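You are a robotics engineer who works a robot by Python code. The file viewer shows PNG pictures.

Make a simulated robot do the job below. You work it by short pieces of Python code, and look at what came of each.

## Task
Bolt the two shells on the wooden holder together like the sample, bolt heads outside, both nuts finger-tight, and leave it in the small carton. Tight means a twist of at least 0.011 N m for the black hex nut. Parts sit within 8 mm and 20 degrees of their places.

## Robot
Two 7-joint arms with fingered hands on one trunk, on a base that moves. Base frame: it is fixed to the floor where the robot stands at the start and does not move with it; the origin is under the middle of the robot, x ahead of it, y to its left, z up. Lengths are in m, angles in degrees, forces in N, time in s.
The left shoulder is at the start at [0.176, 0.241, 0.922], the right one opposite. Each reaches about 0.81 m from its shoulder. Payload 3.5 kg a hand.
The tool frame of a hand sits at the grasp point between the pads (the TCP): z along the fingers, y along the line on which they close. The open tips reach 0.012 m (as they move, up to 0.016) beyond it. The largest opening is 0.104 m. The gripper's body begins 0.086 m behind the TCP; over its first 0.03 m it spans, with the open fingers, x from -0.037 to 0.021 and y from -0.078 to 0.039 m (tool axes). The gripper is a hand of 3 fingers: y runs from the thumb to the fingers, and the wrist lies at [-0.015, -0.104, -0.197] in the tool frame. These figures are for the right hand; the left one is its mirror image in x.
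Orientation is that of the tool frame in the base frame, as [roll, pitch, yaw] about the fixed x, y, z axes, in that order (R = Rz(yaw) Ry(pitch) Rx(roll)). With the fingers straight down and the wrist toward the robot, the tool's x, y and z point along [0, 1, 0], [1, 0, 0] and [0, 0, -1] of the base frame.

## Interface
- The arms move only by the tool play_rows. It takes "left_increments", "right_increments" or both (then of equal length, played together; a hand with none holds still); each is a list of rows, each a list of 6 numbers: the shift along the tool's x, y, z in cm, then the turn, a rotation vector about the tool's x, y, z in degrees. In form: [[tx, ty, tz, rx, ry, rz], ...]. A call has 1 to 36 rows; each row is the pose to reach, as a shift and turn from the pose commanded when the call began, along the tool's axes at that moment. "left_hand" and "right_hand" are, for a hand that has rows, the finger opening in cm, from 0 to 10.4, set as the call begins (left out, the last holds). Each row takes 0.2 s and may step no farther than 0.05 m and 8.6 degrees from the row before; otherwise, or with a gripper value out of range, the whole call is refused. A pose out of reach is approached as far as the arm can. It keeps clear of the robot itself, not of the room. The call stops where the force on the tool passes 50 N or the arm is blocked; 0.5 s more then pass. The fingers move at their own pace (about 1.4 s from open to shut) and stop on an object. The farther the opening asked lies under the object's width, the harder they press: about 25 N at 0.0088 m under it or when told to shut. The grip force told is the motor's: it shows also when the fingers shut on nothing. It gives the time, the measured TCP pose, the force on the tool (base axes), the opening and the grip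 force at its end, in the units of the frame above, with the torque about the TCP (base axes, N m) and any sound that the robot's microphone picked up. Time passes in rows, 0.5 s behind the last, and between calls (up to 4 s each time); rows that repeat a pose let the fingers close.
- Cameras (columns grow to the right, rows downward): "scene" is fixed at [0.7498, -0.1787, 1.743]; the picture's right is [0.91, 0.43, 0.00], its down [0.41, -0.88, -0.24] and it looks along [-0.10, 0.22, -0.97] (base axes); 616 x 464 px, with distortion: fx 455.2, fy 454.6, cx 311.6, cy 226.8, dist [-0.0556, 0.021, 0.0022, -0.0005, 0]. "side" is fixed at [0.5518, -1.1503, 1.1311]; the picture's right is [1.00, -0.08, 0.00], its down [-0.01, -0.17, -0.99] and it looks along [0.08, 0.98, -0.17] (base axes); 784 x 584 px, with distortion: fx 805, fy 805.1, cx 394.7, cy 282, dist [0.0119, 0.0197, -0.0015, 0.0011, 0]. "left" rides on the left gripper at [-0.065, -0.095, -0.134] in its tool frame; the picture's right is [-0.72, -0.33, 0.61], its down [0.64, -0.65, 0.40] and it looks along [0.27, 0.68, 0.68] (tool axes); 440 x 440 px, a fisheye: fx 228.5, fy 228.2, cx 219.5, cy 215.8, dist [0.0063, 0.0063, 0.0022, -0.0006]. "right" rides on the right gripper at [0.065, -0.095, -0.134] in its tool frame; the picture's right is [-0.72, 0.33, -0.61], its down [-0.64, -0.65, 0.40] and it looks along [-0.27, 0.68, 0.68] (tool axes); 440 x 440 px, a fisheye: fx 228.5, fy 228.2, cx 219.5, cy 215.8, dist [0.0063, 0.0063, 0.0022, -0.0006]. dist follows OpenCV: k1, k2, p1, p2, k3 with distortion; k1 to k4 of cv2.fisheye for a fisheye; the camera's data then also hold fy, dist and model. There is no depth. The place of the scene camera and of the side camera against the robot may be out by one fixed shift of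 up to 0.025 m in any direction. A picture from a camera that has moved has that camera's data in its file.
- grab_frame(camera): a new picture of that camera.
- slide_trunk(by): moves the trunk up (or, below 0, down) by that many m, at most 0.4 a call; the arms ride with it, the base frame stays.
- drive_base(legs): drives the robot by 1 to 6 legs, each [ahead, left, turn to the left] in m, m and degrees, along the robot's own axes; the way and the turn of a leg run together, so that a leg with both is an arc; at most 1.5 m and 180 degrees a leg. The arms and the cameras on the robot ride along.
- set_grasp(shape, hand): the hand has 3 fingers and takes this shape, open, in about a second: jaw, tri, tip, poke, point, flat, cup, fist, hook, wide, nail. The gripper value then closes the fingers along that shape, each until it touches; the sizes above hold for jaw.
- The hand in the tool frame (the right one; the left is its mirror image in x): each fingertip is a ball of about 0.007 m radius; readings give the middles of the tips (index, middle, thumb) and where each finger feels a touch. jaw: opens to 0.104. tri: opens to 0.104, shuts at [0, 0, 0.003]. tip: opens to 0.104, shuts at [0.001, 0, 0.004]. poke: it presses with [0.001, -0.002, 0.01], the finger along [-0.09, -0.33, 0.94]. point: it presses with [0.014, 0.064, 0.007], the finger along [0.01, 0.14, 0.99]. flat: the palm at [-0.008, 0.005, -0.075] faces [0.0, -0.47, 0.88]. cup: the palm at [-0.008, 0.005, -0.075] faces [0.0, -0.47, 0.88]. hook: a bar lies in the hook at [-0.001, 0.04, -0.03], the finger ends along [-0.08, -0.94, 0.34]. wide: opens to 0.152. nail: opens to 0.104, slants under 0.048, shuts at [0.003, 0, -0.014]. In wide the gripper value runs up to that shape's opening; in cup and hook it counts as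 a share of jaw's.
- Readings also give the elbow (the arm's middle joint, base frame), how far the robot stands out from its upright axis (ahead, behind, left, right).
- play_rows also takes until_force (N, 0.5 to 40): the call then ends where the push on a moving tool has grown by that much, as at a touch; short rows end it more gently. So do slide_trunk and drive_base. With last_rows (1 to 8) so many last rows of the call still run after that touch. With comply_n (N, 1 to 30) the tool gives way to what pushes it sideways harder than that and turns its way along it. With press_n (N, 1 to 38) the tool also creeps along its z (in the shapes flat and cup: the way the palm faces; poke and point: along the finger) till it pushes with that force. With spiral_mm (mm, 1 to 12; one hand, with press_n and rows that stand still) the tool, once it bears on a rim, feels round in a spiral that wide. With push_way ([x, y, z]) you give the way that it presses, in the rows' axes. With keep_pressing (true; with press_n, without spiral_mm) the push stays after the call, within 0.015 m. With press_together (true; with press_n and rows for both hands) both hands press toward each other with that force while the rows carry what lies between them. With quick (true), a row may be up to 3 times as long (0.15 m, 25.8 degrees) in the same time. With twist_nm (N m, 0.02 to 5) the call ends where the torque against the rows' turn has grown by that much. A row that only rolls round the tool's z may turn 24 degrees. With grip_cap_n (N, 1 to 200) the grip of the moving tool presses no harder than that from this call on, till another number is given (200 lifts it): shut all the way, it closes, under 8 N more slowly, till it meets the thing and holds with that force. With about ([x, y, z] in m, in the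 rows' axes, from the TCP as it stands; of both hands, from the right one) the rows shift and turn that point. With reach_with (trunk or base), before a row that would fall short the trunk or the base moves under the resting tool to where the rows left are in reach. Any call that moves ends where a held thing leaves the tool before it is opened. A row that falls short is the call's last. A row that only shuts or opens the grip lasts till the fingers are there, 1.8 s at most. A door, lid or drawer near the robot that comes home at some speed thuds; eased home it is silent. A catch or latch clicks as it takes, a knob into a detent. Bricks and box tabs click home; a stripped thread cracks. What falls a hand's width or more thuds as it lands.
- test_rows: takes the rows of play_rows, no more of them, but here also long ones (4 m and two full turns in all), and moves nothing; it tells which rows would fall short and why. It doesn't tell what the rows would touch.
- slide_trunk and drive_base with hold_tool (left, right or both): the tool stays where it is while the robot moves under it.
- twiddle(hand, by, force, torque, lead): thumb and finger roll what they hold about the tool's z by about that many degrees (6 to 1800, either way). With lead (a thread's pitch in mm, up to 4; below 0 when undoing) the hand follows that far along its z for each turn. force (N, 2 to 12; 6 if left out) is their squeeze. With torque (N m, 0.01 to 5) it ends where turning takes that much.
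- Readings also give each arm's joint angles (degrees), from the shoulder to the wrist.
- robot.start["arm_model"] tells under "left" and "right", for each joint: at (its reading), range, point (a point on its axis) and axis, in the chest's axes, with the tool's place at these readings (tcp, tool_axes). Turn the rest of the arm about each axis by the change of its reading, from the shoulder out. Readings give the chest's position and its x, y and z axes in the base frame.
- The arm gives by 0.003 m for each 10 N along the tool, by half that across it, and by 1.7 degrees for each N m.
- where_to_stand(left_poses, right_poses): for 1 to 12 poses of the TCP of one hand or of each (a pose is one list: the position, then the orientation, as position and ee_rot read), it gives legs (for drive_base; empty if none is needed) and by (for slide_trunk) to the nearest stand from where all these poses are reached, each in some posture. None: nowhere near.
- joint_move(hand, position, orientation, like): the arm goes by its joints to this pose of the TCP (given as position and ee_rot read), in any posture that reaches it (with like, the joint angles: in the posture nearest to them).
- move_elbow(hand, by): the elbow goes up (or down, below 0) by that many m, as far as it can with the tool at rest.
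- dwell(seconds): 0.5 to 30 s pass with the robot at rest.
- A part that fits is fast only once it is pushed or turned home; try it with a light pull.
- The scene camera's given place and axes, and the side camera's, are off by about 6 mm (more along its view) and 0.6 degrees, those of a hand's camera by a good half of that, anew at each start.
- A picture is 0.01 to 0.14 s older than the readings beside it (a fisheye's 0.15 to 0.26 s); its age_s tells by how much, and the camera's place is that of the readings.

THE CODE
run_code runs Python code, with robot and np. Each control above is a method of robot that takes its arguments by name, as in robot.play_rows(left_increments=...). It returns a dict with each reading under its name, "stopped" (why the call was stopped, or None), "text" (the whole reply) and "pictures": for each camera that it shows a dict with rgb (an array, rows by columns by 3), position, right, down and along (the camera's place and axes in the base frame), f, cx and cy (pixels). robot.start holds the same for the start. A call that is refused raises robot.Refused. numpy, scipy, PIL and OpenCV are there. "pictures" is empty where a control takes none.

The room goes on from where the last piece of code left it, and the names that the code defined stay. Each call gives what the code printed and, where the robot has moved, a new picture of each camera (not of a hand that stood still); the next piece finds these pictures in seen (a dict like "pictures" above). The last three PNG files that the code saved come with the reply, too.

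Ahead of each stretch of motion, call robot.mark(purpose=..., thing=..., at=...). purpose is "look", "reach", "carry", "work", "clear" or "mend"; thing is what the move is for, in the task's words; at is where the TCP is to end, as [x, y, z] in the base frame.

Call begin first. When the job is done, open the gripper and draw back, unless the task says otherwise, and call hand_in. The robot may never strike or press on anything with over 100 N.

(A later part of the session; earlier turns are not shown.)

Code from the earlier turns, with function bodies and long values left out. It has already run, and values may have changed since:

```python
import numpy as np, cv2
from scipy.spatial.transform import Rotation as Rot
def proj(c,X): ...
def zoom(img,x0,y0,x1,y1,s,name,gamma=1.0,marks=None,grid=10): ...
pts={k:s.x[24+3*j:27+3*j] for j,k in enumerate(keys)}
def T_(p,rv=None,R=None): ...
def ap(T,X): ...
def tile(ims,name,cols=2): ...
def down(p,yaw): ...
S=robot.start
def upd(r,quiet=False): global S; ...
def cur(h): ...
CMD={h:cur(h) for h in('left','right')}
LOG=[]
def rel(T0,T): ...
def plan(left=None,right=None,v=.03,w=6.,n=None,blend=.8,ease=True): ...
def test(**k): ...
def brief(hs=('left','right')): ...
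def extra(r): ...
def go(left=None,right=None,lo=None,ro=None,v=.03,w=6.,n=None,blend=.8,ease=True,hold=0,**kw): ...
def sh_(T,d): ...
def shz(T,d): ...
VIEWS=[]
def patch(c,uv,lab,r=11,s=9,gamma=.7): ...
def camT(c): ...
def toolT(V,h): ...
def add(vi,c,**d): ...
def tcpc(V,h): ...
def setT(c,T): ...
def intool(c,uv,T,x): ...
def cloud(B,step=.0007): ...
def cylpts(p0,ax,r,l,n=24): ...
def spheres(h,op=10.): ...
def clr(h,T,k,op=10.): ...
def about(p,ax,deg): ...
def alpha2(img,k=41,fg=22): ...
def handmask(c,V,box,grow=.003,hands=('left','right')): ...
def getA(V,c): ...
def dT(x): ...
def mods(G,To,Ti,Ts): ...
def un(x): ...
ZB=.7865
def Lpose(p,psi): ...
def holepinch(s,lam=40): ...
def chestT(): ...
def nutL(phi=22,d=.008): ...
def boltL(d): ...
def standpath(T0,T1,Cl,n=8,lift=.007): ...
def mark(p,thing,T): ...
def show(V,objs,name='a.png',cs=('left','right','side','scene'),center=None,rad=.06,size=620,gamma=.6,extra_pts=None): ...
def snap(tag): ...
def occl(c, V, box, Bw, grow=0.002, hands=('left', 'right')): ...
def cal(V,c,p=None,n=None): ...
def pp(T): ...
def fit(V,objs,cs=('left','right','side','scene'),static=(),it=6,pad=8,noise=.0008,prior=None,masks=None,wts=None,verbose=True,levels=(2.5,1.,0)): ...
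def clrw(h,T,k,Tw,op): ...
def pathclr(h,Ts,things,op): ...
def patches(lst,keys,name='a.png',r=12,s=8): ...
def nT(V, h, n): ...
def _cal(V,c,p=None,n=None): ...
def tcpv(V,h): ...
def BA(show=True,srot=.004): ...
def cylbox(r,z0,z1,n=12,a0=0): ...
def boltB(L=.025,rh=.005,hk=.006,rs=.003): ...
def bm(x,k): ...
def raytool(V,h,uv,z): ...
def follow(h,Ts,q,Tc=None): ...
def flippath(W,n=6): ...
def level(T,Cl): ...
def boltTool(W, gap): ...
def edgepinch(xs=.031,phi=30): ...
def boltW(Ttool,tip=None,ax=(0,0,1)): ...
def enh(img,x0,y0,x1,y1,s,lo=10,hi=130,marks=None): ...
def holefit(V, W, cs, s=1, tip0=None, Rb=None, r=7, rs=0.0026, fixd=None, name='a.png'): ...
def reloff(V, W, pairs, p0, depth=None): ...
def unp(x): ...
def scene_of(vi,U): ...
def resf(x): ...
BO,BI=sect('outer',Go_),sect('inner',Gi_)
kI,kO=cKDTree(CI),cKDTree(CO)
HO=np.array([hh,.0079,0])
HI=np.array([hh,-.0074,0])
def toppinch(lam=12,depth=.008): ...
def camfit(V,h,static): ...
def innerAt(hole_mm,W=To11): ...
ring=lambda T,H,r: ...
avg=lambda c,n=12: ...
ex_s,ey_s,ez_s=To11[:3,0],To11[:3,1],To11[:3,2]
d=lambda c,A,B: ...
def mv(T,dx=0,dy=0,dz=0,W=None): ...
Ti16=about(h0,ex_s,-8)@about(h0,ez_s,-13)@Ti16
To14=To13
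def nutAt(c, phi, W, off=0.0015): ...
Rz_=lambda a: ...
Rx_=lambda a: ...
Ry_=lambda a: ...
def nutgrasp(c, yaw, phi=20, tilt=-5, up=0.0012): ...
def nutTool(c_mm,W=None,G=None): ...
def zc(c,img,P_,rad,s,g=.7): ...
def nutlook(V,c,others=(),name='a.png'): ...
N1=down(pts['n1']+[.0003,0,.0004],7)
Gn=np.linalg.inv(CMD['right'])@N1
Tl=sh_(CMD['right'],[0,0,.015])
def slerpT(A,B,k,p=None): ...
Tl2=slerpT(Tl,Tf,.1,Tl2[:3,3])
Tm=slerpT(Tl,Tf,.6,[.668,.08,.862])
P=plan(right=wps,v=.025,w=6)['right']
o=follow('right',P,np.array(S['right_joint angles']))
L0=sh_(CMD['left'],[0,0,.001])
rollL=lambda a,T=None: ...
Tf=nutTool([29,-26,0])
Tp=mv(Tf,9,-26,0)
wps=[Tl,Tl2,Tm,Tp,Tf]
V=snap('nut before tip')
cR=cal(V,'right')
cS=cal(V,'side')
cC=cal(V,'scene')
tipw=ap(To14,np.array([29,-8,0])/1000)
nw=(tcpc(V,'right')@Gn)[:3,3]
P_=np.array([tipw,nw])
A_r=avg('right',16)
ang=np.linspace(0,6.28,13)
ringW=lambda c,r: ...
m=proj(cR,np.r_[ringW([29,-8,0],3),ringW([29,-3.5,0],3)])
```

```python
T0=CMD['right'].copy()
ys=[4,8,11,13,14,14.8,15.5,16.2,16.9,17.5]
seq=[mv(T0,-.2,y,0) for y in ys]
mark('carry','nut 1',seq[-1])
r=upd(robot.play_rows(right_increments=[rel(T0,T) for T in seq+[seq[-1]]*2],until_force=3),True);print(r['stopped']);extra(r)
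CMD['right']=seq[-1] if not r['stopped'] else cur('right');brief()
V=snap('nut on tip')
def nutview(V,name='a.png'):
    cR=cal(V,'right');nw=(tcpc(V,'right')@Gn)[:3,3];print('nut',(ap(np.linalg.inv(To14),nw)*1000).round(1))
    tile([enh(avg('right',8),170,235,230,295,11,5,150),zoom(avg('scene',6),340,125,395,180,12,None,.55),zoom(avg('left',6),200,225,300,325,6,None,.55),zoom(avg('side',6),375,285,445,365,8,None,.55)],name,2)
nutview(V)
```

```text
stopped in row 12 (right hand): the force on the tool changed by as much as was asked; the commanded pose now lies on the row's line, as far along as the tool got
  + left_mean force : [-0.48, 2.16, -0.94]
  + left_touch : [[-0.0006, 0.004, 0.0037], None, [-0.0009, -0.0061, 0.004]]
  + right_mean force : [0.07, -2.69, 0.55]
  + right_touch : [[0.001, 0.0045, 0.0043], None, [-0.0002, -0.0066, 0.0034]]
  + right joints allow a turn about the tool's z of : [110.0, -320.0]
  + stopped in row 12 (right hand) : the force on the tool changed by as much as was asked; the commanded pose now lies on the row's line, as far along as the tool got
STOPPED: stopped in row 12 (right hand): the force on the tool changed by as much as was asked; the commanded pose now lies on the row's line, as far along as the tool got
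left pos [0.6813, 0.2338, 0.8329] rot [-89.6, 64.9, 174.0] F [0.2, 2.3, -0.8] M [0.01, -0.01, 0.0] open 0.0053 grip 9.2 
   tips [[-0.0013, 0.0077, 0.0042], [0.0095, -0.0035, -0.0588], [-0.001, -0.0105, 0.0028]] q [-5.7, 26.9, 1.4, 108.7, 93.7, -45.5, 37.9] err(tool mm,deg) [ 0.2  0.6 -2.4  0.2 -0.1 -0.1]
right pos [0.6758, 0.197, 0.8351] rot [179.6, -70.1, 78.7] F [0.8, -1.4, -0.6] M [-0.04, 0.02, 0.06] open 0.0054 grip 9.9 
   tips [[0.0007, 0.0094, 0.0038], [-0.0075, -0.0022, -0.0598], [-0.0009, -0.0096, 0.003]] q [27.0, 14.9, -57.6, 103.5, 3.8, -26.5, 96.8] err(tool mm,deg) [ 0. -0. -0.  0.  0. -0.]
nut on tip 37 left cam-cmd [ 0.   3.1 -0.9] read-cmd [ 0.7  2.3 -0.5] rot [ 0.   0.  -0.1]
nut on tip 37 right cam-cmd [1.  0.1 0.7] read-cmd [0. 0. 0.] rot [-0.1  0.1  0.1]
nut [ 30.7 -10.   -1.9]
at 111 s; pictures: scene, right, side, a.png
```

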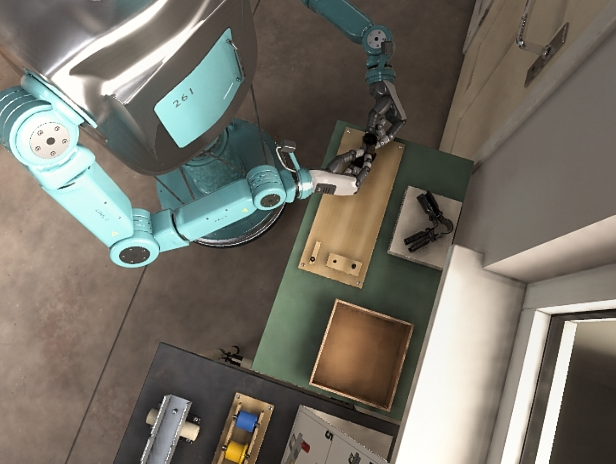

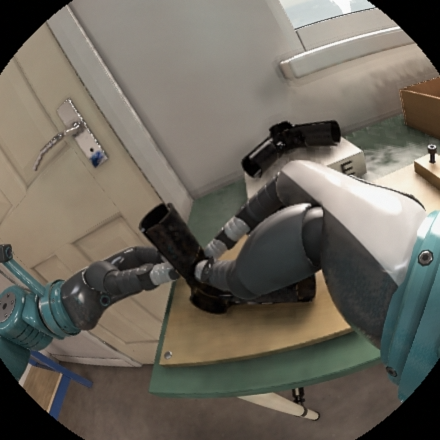

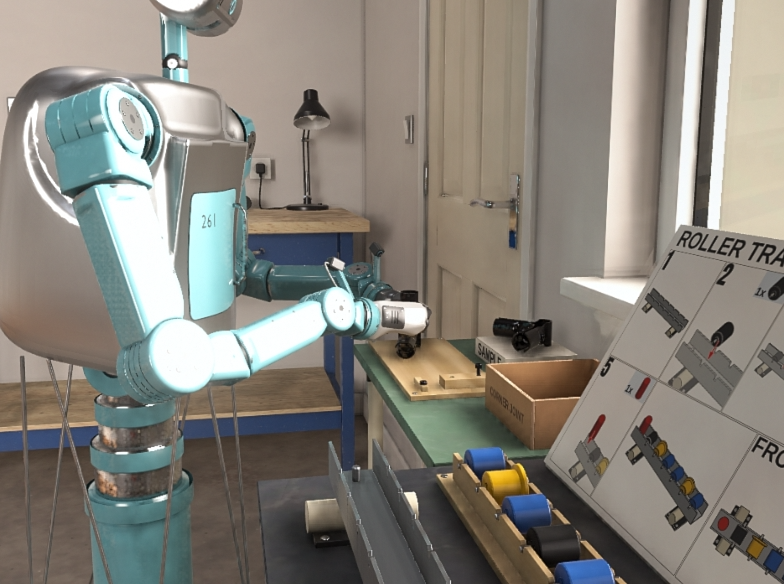

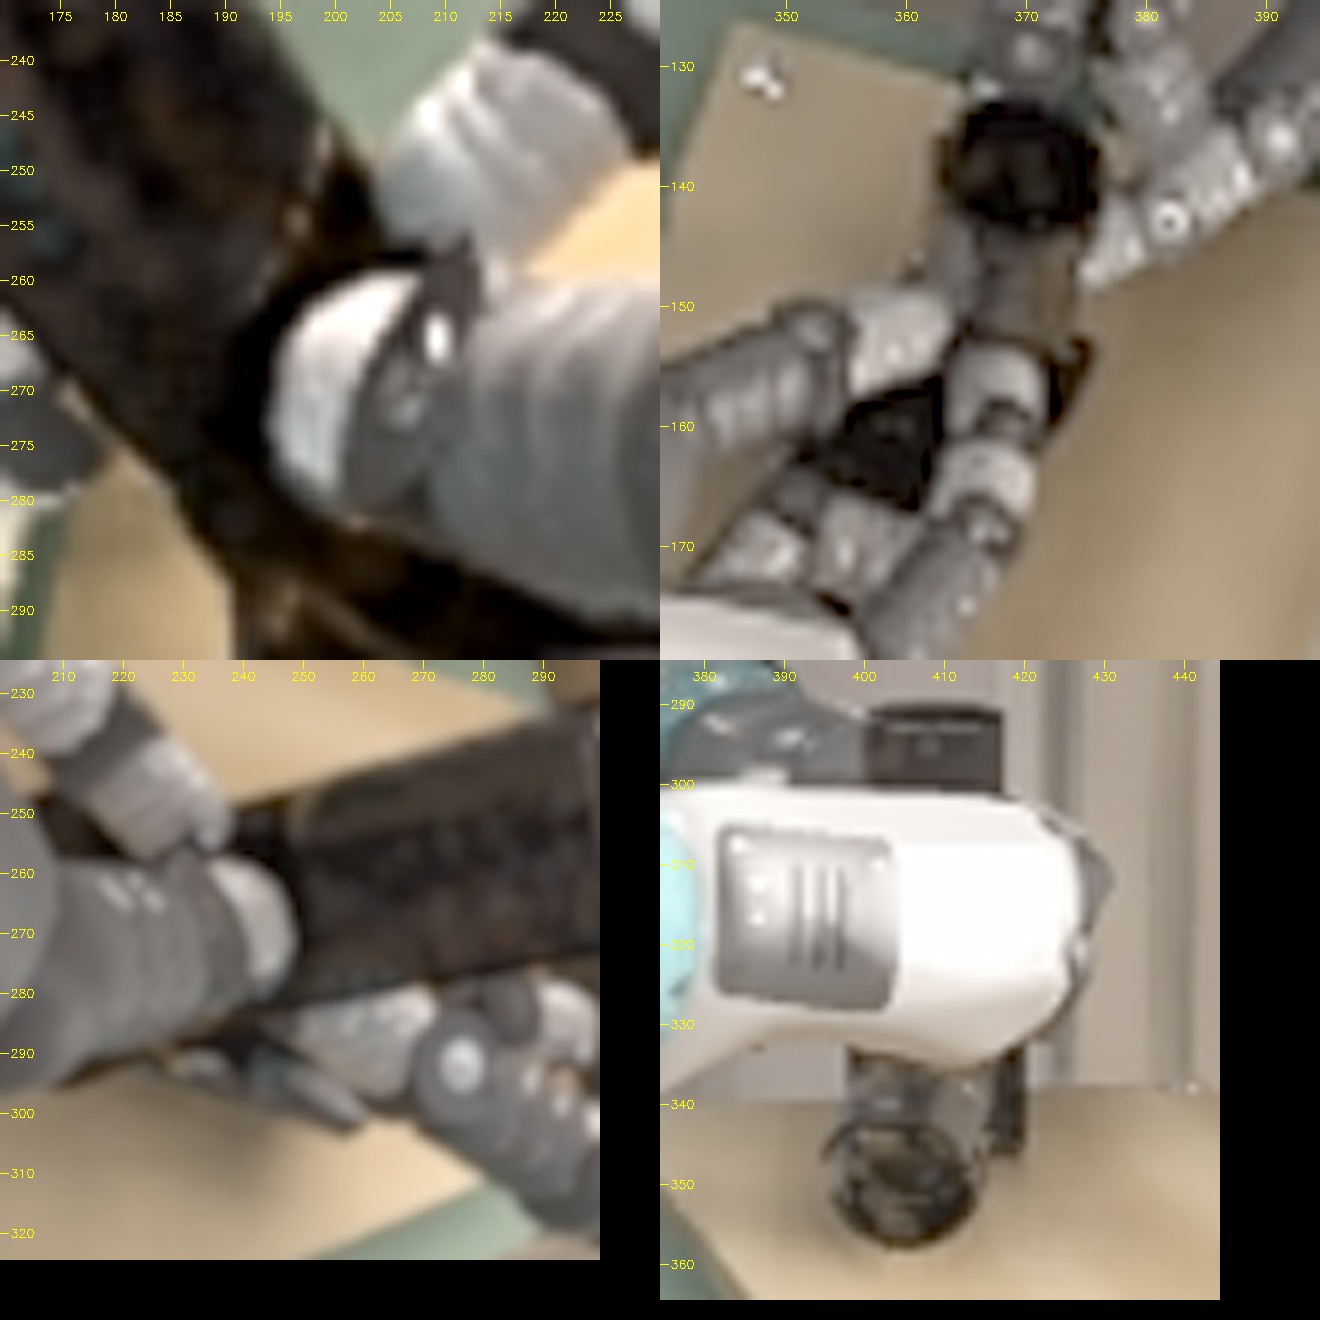

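```python
V=VIEWS[37]
Tog=mv(To14,0,1.5,0);Tog=about(ap(Tog,HO),ex_s,-1.5)@Tog
h0=ap(Tog,[.0285,-.001,0]);Tig=Tog.copy();Tig[:3,3]=h0-Tig[:3,:3]@np.array(HI);Tig=about(h0,ez_s,-1)@Tig
show(V,[ap(Tog,BO),ap(Tig,BI)],'b.png',rad=.07)
A_r=avg('right',8)
zoom(A_r,125,190,325,325,7,'a.png',.5);
```

```text
at 111 s; pictures: b.png, a.png
```

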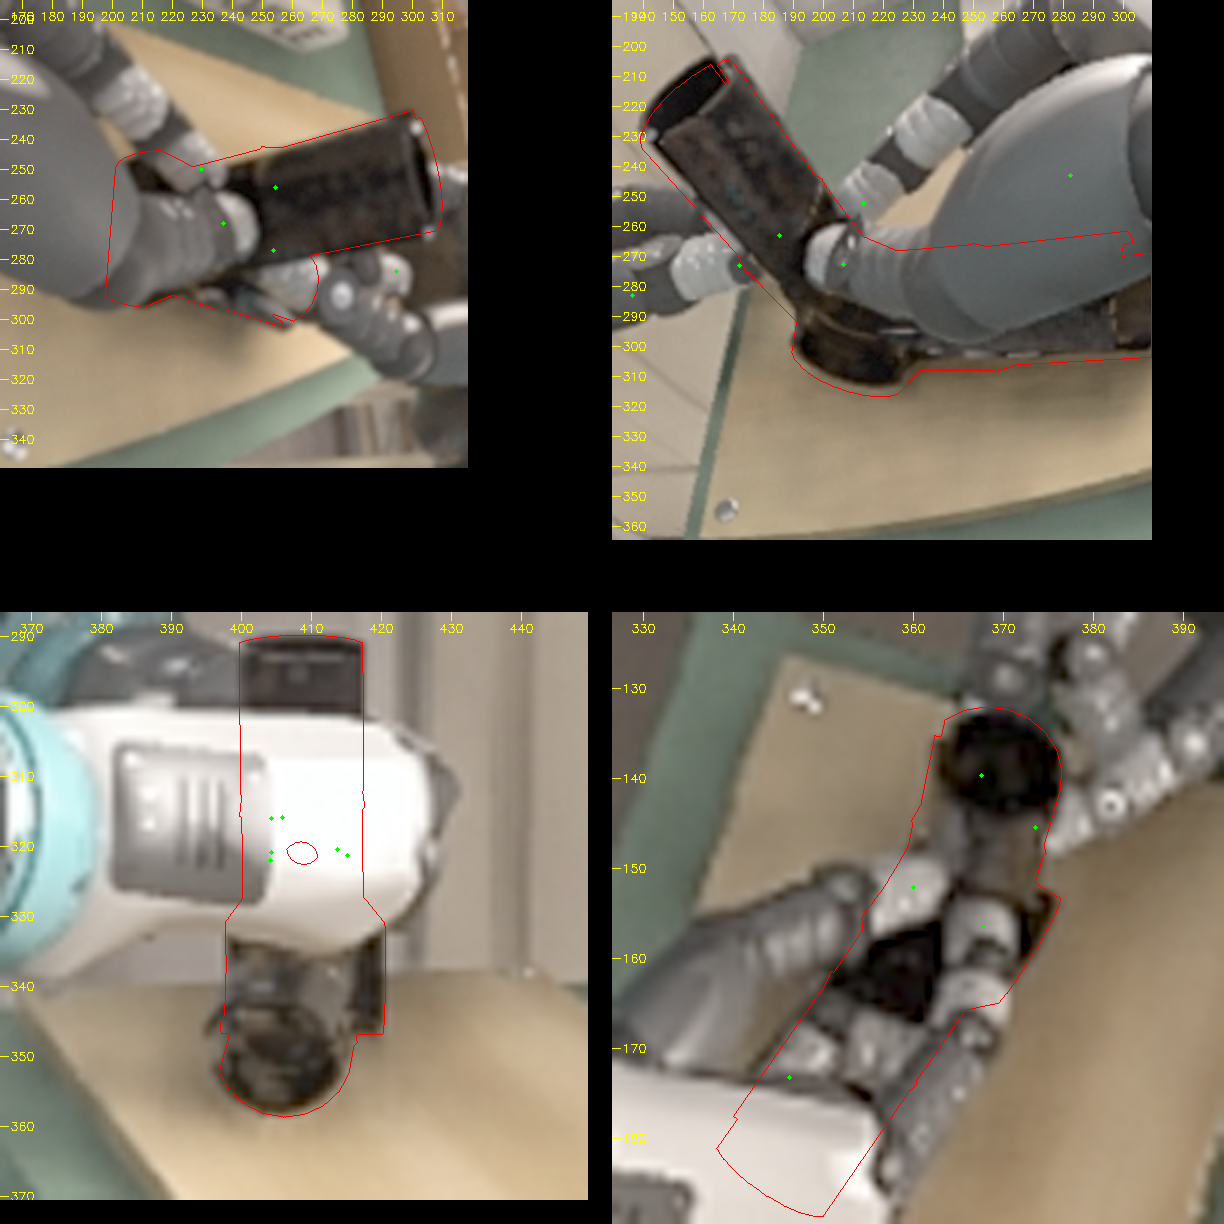

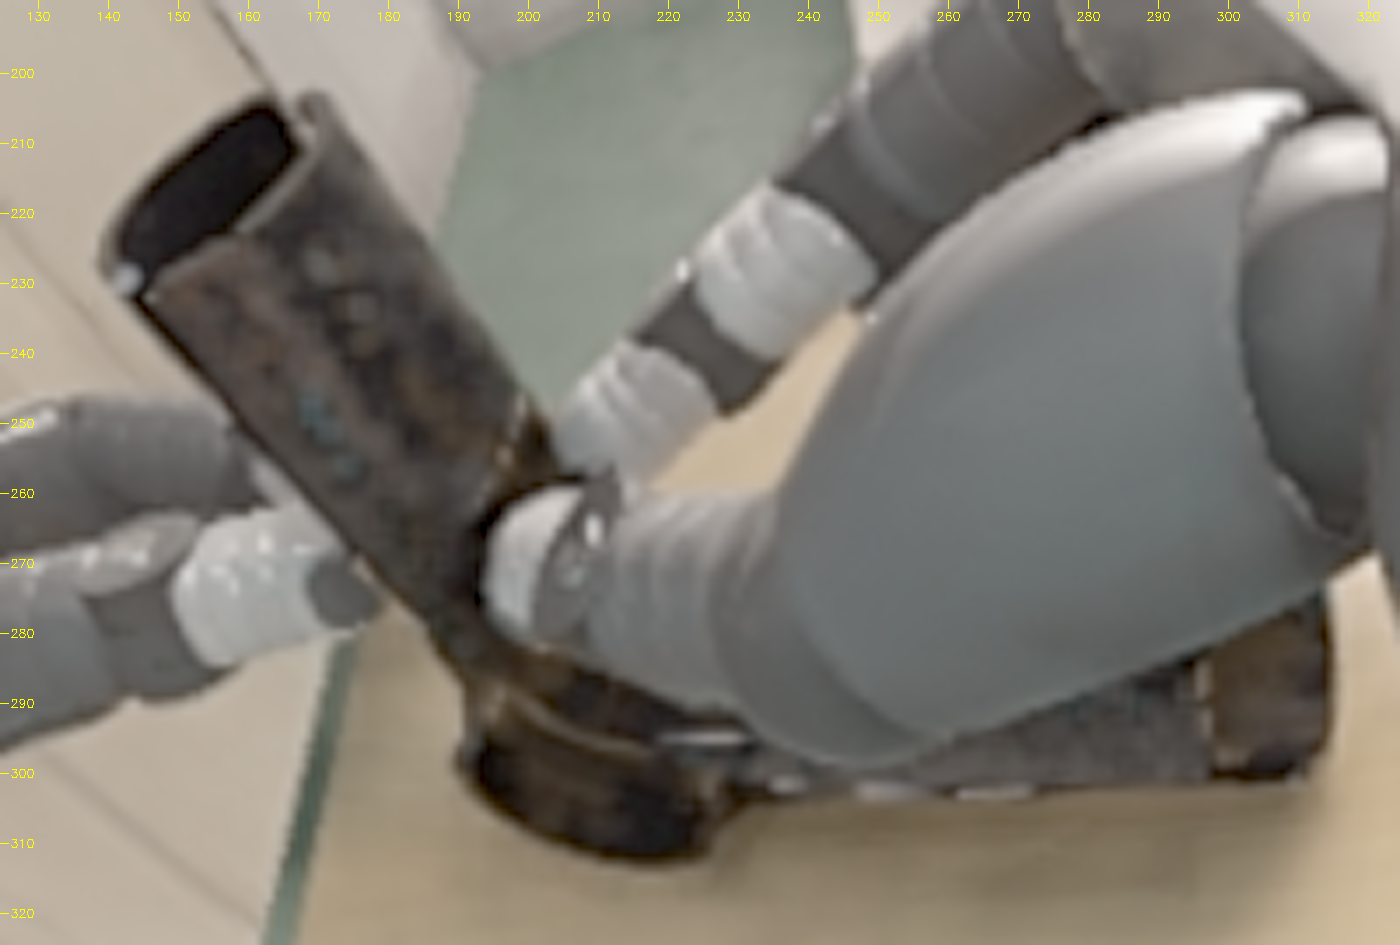

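```python
ims=[enh(VIEWS[k]['left']['rgb'],205,235,255,285,12,5,170) for k in (26,31,36,37)]
tile(ims,'a.png',2)
for k in (26,31,32,35,36,37):
    s=VIEWS[k]['S'];print(k,s['left_fingertips'][0],s['left_fingertips'][2],s.get('left_touch'),s['left_opening'],s['left_grip_force'])
for k in range(10,27):print(k,VIEWS[k].get('tag'),VIEWS[k]['S']['left_opening'],VIEWS[k]['S']['left_grip_force'],VIEWS[k]['S']['left_fingertips'][0],VIEWS[k]['S']['left_fingertips'][2])
```

```text
26 [-0.0003, 0.0092, 0.0048] [-0.001, -0.0107, 0.0023] [[-0.001, 0.005, 0.0046], None, [0.0, -0.0059, 0.0022]] 0.007 10.0
31 [-0.0013, 0.0091, 0.0036] [0.0, -0.0111, 0.0021] [[-0.0006, 0.004, 0.0034], None, [-0.0009, -0.0053, 0.0025]] 0.0086 9.9
32 [-0.0013, 0.0091, 0.0036] [0.0, -0.0111, 0.0021] [[-0.0007, 0.0035, 0.0033], None, [-0.0005, -0.0057, 0.0025]] 0.0086 9.7
35 [-0.0011, 0.0102, 0.0042] [0.0, -0.0111, 0.0021] [[-0.0025, 0.0056, 0.0042], None, [-0.0016, -0.0052, 0.0029]] 0.0075 10.0
36 [-0.0011, 0.0102, 0.0042] [0.0002, -0.0119, 0.0031] [[-0.001, 0.0037, 0.0035], None, [-0.0019, -0.008, 0.0033]] 0.0083 4.2
37 [-0.0013, 0.0077, 0.0042] [-0.001, -0.0105, 0.0028] [[-0.0006, 0.004, 0.0037], None, [-0.0009, -0.0061, 0.004]] 0.0053 9.2
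10 outer gripped 0.0028 4.0 [-0.001, 0.006, 0.0045] [-0.001, -0.0077, 0.0025]
11 outer up 0.0003 5.1 [-0.0019, 0.0042, 0.0045] [-0.0012, -0.0074, 0.0025]
12 outer down 0.0 5.3 [-0.0021, 0.0047, 0.0044] [-0.001, -0.0059, 0.003]
13 at bolt 0.0194 0.1 [0.0005, 0.016, 0.0039] [-0.0001, -0.0173, 0.003]
14 bolt gripped 0.0064 10.0 [-0.0003, 0.0092, 0.0048] [-0.0002, -0.0111, 0.0034]
15 bolt lifted 0.0064 10.4 [-0.0003, 0.0092, 0.0048] [-0.0002, -0.0111, 0.0034]
16 pre insert 0.0065 9.8 [-0.0003, 0.0092, 0.0048] [-0.0013, -0.011, 0.0029]
17 tip in 0.0065 9.8 [-0.0003, 0.0092, 0.0048] [-0.0013, -0.011, 0.0029]
18 tip centred 0.0065 9.7 [-0.0003, 0.0092, 0.0048] [-0.0013, -0.011, 0.0029]
19 tip in 2 0.0065 10.2 [-0.0003, 0.0092, 0.0048] [-0.0013, -0.011, 0.0029]
20 bolt home, at inner 0.0065 9.8 [-0.0003, 0.0092, 0.0048] [-0.0013, -0.011, 0.0029]
21 inner edge grip 0.0065 10.2 [-0.0003, 0.0092, 0.0048] [-0.0013, -0.011, 0.0029]
22 inner deeper 0.0065 10.0 [-0.0003, 0.0092, 0.0048] [-0.0013, -0.011, 0.0029]
23 inner edge grip 2 0.0065 10.1 [-0.0003, 0.0092, 0.0048] [-0.0013, -0.011, 0.0029]
24 over inner 0.0071 9.9 [-0.0003, 0.0092, 0.0048] [0.0003, -0.0104, 0.0027]
25 inner top grip 0.007 9.5 [-0.0003, 0.0092, 0.0048] [-0.001, -0.0107, 0.0023]
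26 inner lifted 0.007 10.0 [-0.0003, 0.0092, 0.0048] [-0.001, -0.0107, 0.0023]
at 111 s; pictures: a.png
```

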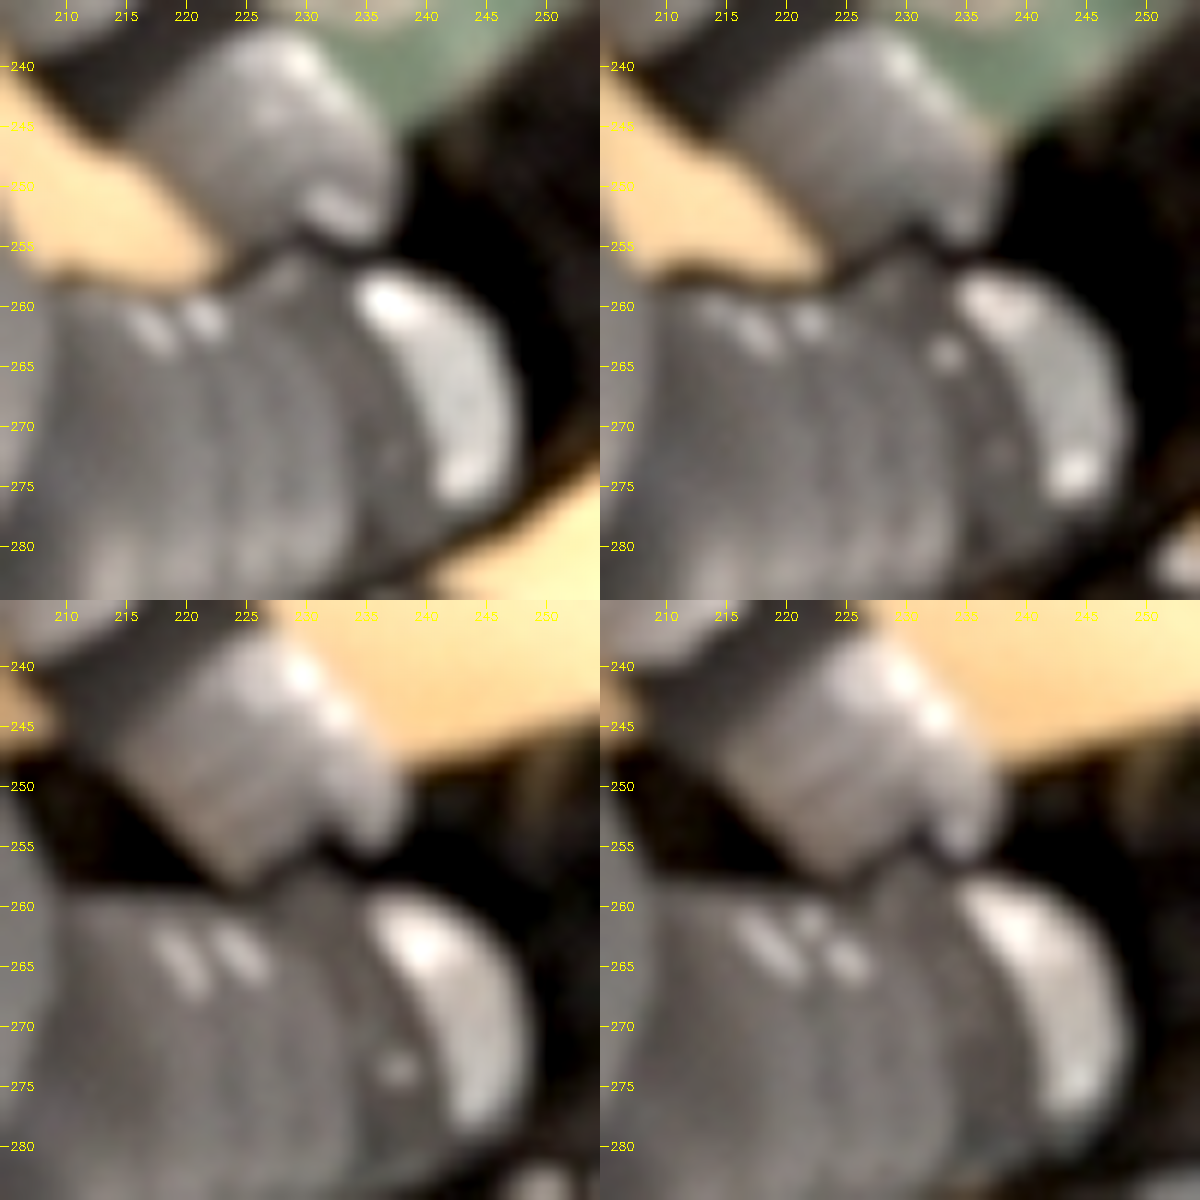

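```python
seq=[shz(rollL(a),[0,0,.0004*k/8]) for k,a in enumerate([-20,-12,-4,4,12,20,28,35],1)]
mark('work','bolt 1 and nut 1',seq[-1])
r=upd(robot.play_rows(left_increments=[rel(CMD['left'],T) for T in seq+[seq[-1]]*3]),True);CMD['left']=seq[-1];print(r['stopped']);extra(r);brief()
V=snap('first roll')
nutview(V)
```

```text
None
  + left_mean force : [0.08, 1.1, -0.32]
  + left_touch : [[-0.0033, 0.0056, 0.0045], None, [-0.0006, -0.0055, 0.0031]]
  + right_mean force : [-0.28, -0.92, 0.37]
  + right_touch : [[0.0017, 0.0049, 0.0042], None, [0.0012, -0.005, 0.0046]]
  + left joints allow a turn about the tool's z of : [60.0, -230.0]
left pos [0.6815, 0.2338, 0.8332] rot [89.6, 55.2, -6.6] F [0.4, 0.4, -0.3] M [-0.01, -0.01, 0.01] open 0.0077 grip 4.5 
   tips [[-0.0008, 0.0096, 0.004], [0.0076, -0.0032, -0.058], [-0.0004, -0.0121, 0.0023]] q [4.0, 11.6, 8.1, 80.8, 130.3, -70.1, -52.3] err(tool mm,deg) [ 0.5  0.5 -2.8 -0.1 -0.2 -0.2]
right pos [0.6758, 0.197, 0.8351] rot [179.6, -70.1, 78.7] F [-0.4, -1.4, 0.4] M [0.04, 0.0, 0.0] open 0.0054 grip 10.2 
   tips [[0.0007, 0.0094, 0.0038], [-0.0075, -0.0022, -0.0598], [0.001, -0.0096, 0.0024]] q [27.0, 14.9, -57.6, 103.4, 3.8, -26.5, 96.8] err(tool mm,deg) [ 0. -0. -0.  0.  0. -0.]
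first roll 38 left cam-cmd [-0.7  2.8 -1.3] read-cmd [ 1.   2.7 -0.2] rot [-0.1 -0.1 -0.2]
first roll 38 right cam-cmd [1.  0.1 0.7] read-cmd [0. 0. 0.] rot [-0.1  0.1  0.1]
nut [ 30.7 -10.   -1.9]
at 113 s; pictures: scene, left, side, a.png
```

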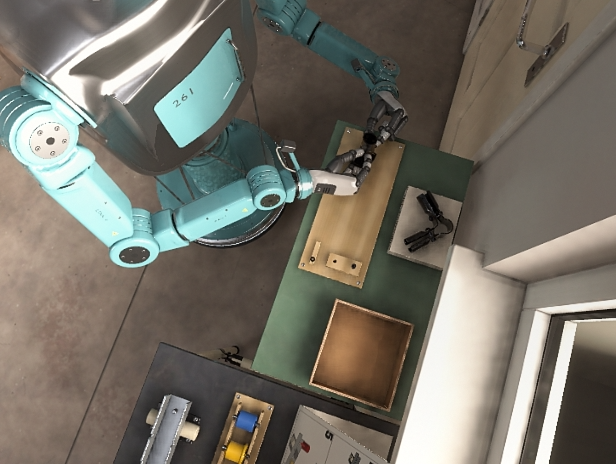

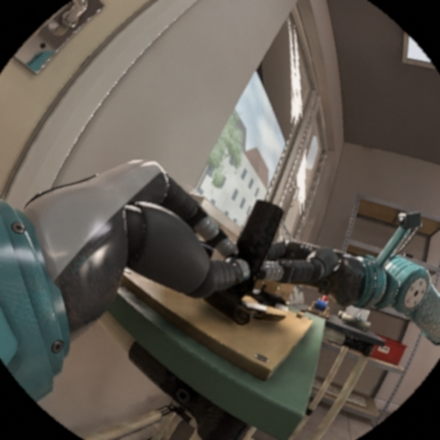

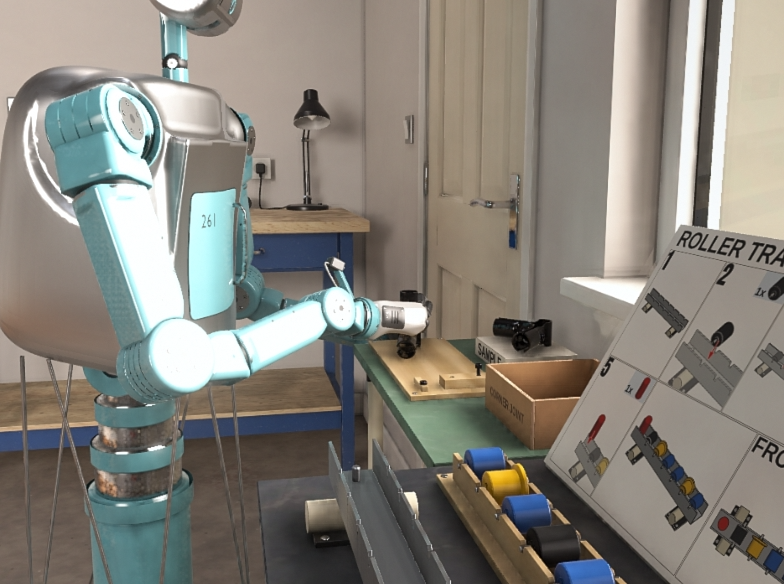

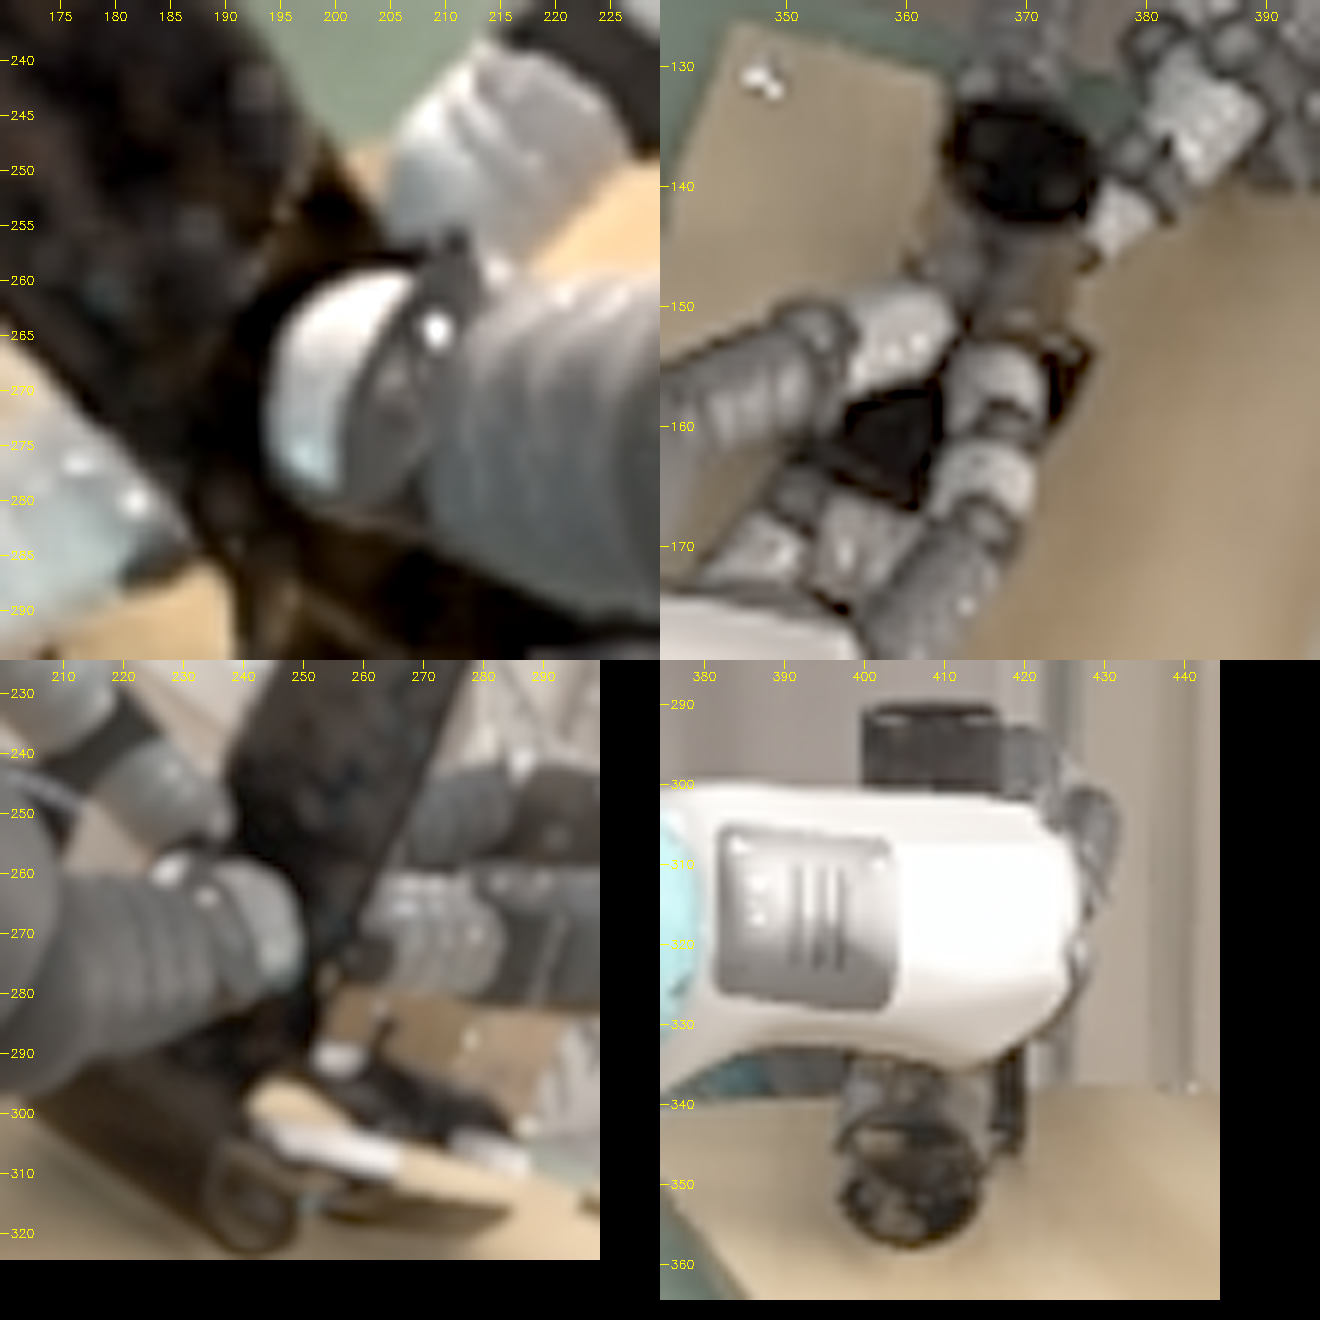

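```python
CMD['left']=shz(CMD['left'],[0,0,-.0023]);Lr=CMD['left'].copy()
T=shz(Lr,[0,0,-.003])
mark('work','bolt 1 and nut 1',T)
r=go(left=[T],n=2,hold=4,ease=False);brief(['right'])
V=snap('pull test')
nutview(V)
```

```text
t 114.3
  + left_mean force : [-0.08, 0.01, -0.83]
  + left_touch : [[-0.0015, 0.0059, 0.0053], None, [-0.001, -0.0054, 0.0031]]
  + right_mean force : [-0.03, -0.52, -0.01]
  + right_touch : [[0.002, 0.0053, 0.0041], None, [0.0009, -0.0042, 0.0026]]
  + left joints allow a turn about the tool's z of : [60.0, -230.0]
left pos [0.6812, 0.2368, 0.8339] rot [89.6, 55.3, -6.6] F [-0.3, -0.4, -0.1] M [-0.03, 0.01, 0.0] open 0.0078 grip 4.5 
   tips [[-0.0008, 0.0096, 0.004], [0.0081, -0.0033, -0.0569], [-0.0004, -0.0121, 0.0023]] q [3.9, 11.8, 8.3, 80.7, 130.4, -70.3, -52.1] err(tool mm,deg) [-0.4  0.4 -0.4 -0.1 -0.2 -0.3]
right pos [0.6758, 0.1973, 0.8351] rot [179.6, -70.1, 78.7] F [1.0, 0.1, -0.4] M [-0.02, -0.01, 0.01] open 0.0052 grip 9.8 
   tips [[0.0007, 0.0094, 0.0038], [-0.0075, -0.0022, -0.0598], [0.001, -0.0096, 0.0024]] q [26.9, 14.9, -57.6, 103.4, 3.8, -26.5, 96.8] err(tool mm,deg) [ 0.1 -0.1  0.3  0.   0.  -0. ]
pull test 39 left cam-cmd [-1.2 -0.  -1.2] read-cmd [0.1 0.4 0.5] rot [-0.  -0.1 -0.3]
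pull test 39 right cam-cmd [1.1 0.4 0.7] read-cmd [0.  0.3 0. ] rot [-0.2  0.1  0.1]
nut [30.7 -9.7 -1.9]
at 114 s; pictures: scene, side, a.png
```

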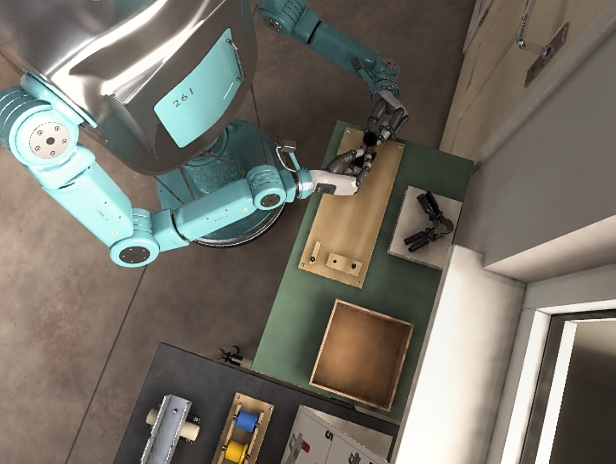

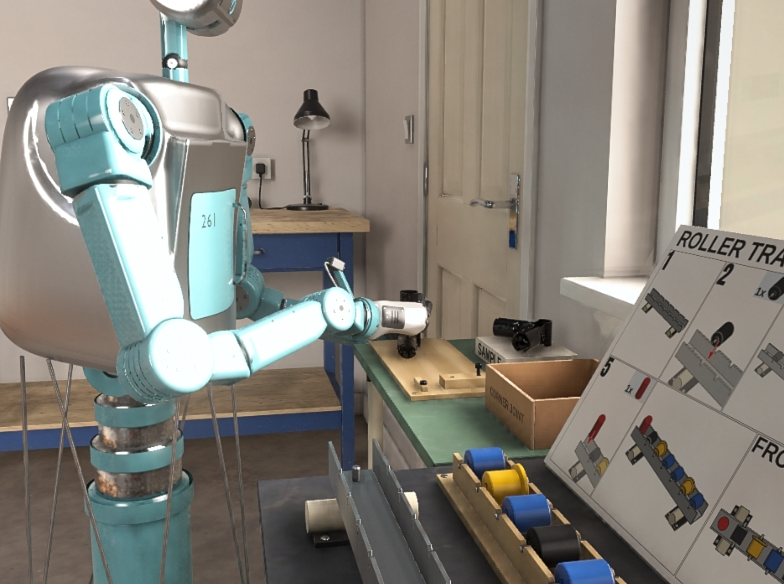

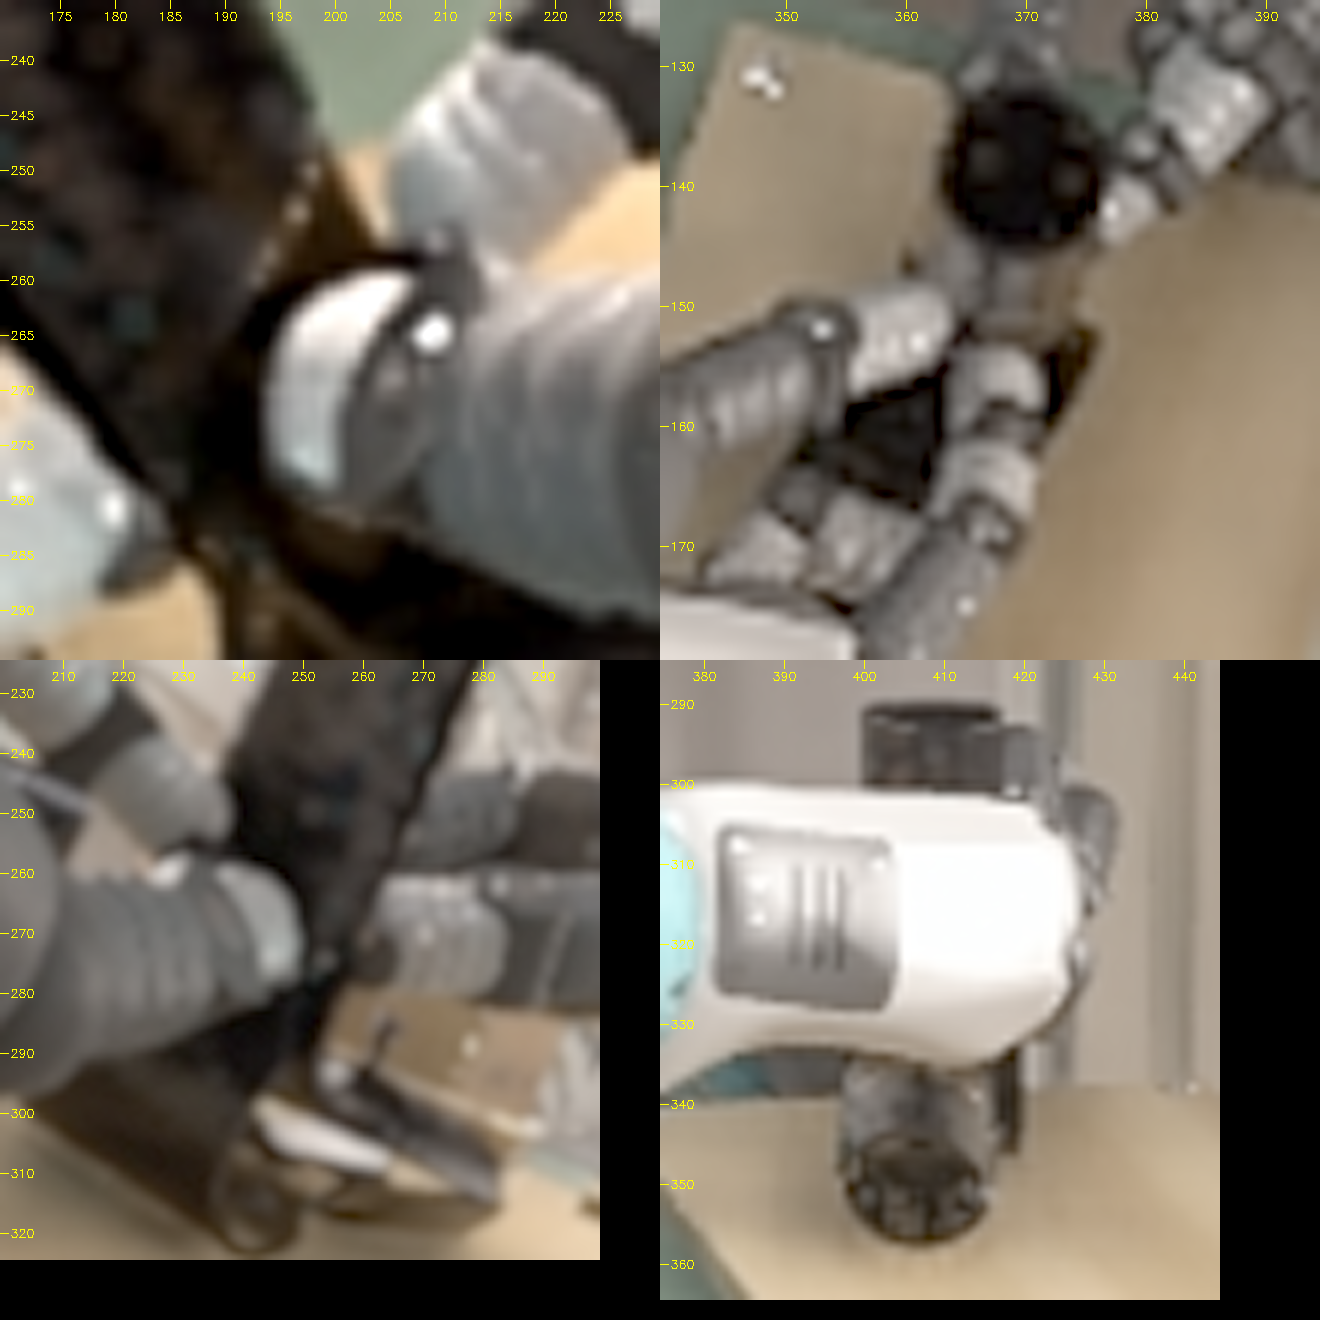

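```python
V=VIEWS[38]
zoom(VIEWS[38]['left']['rgb'],185,190,315,335,8,'a.png',.5);zoom(VIEWS[38]['right']['rgb'],125,190,325,325,7,'b.png',.5);
```

```text
at 114 s; pictures: a.png, b.png
```

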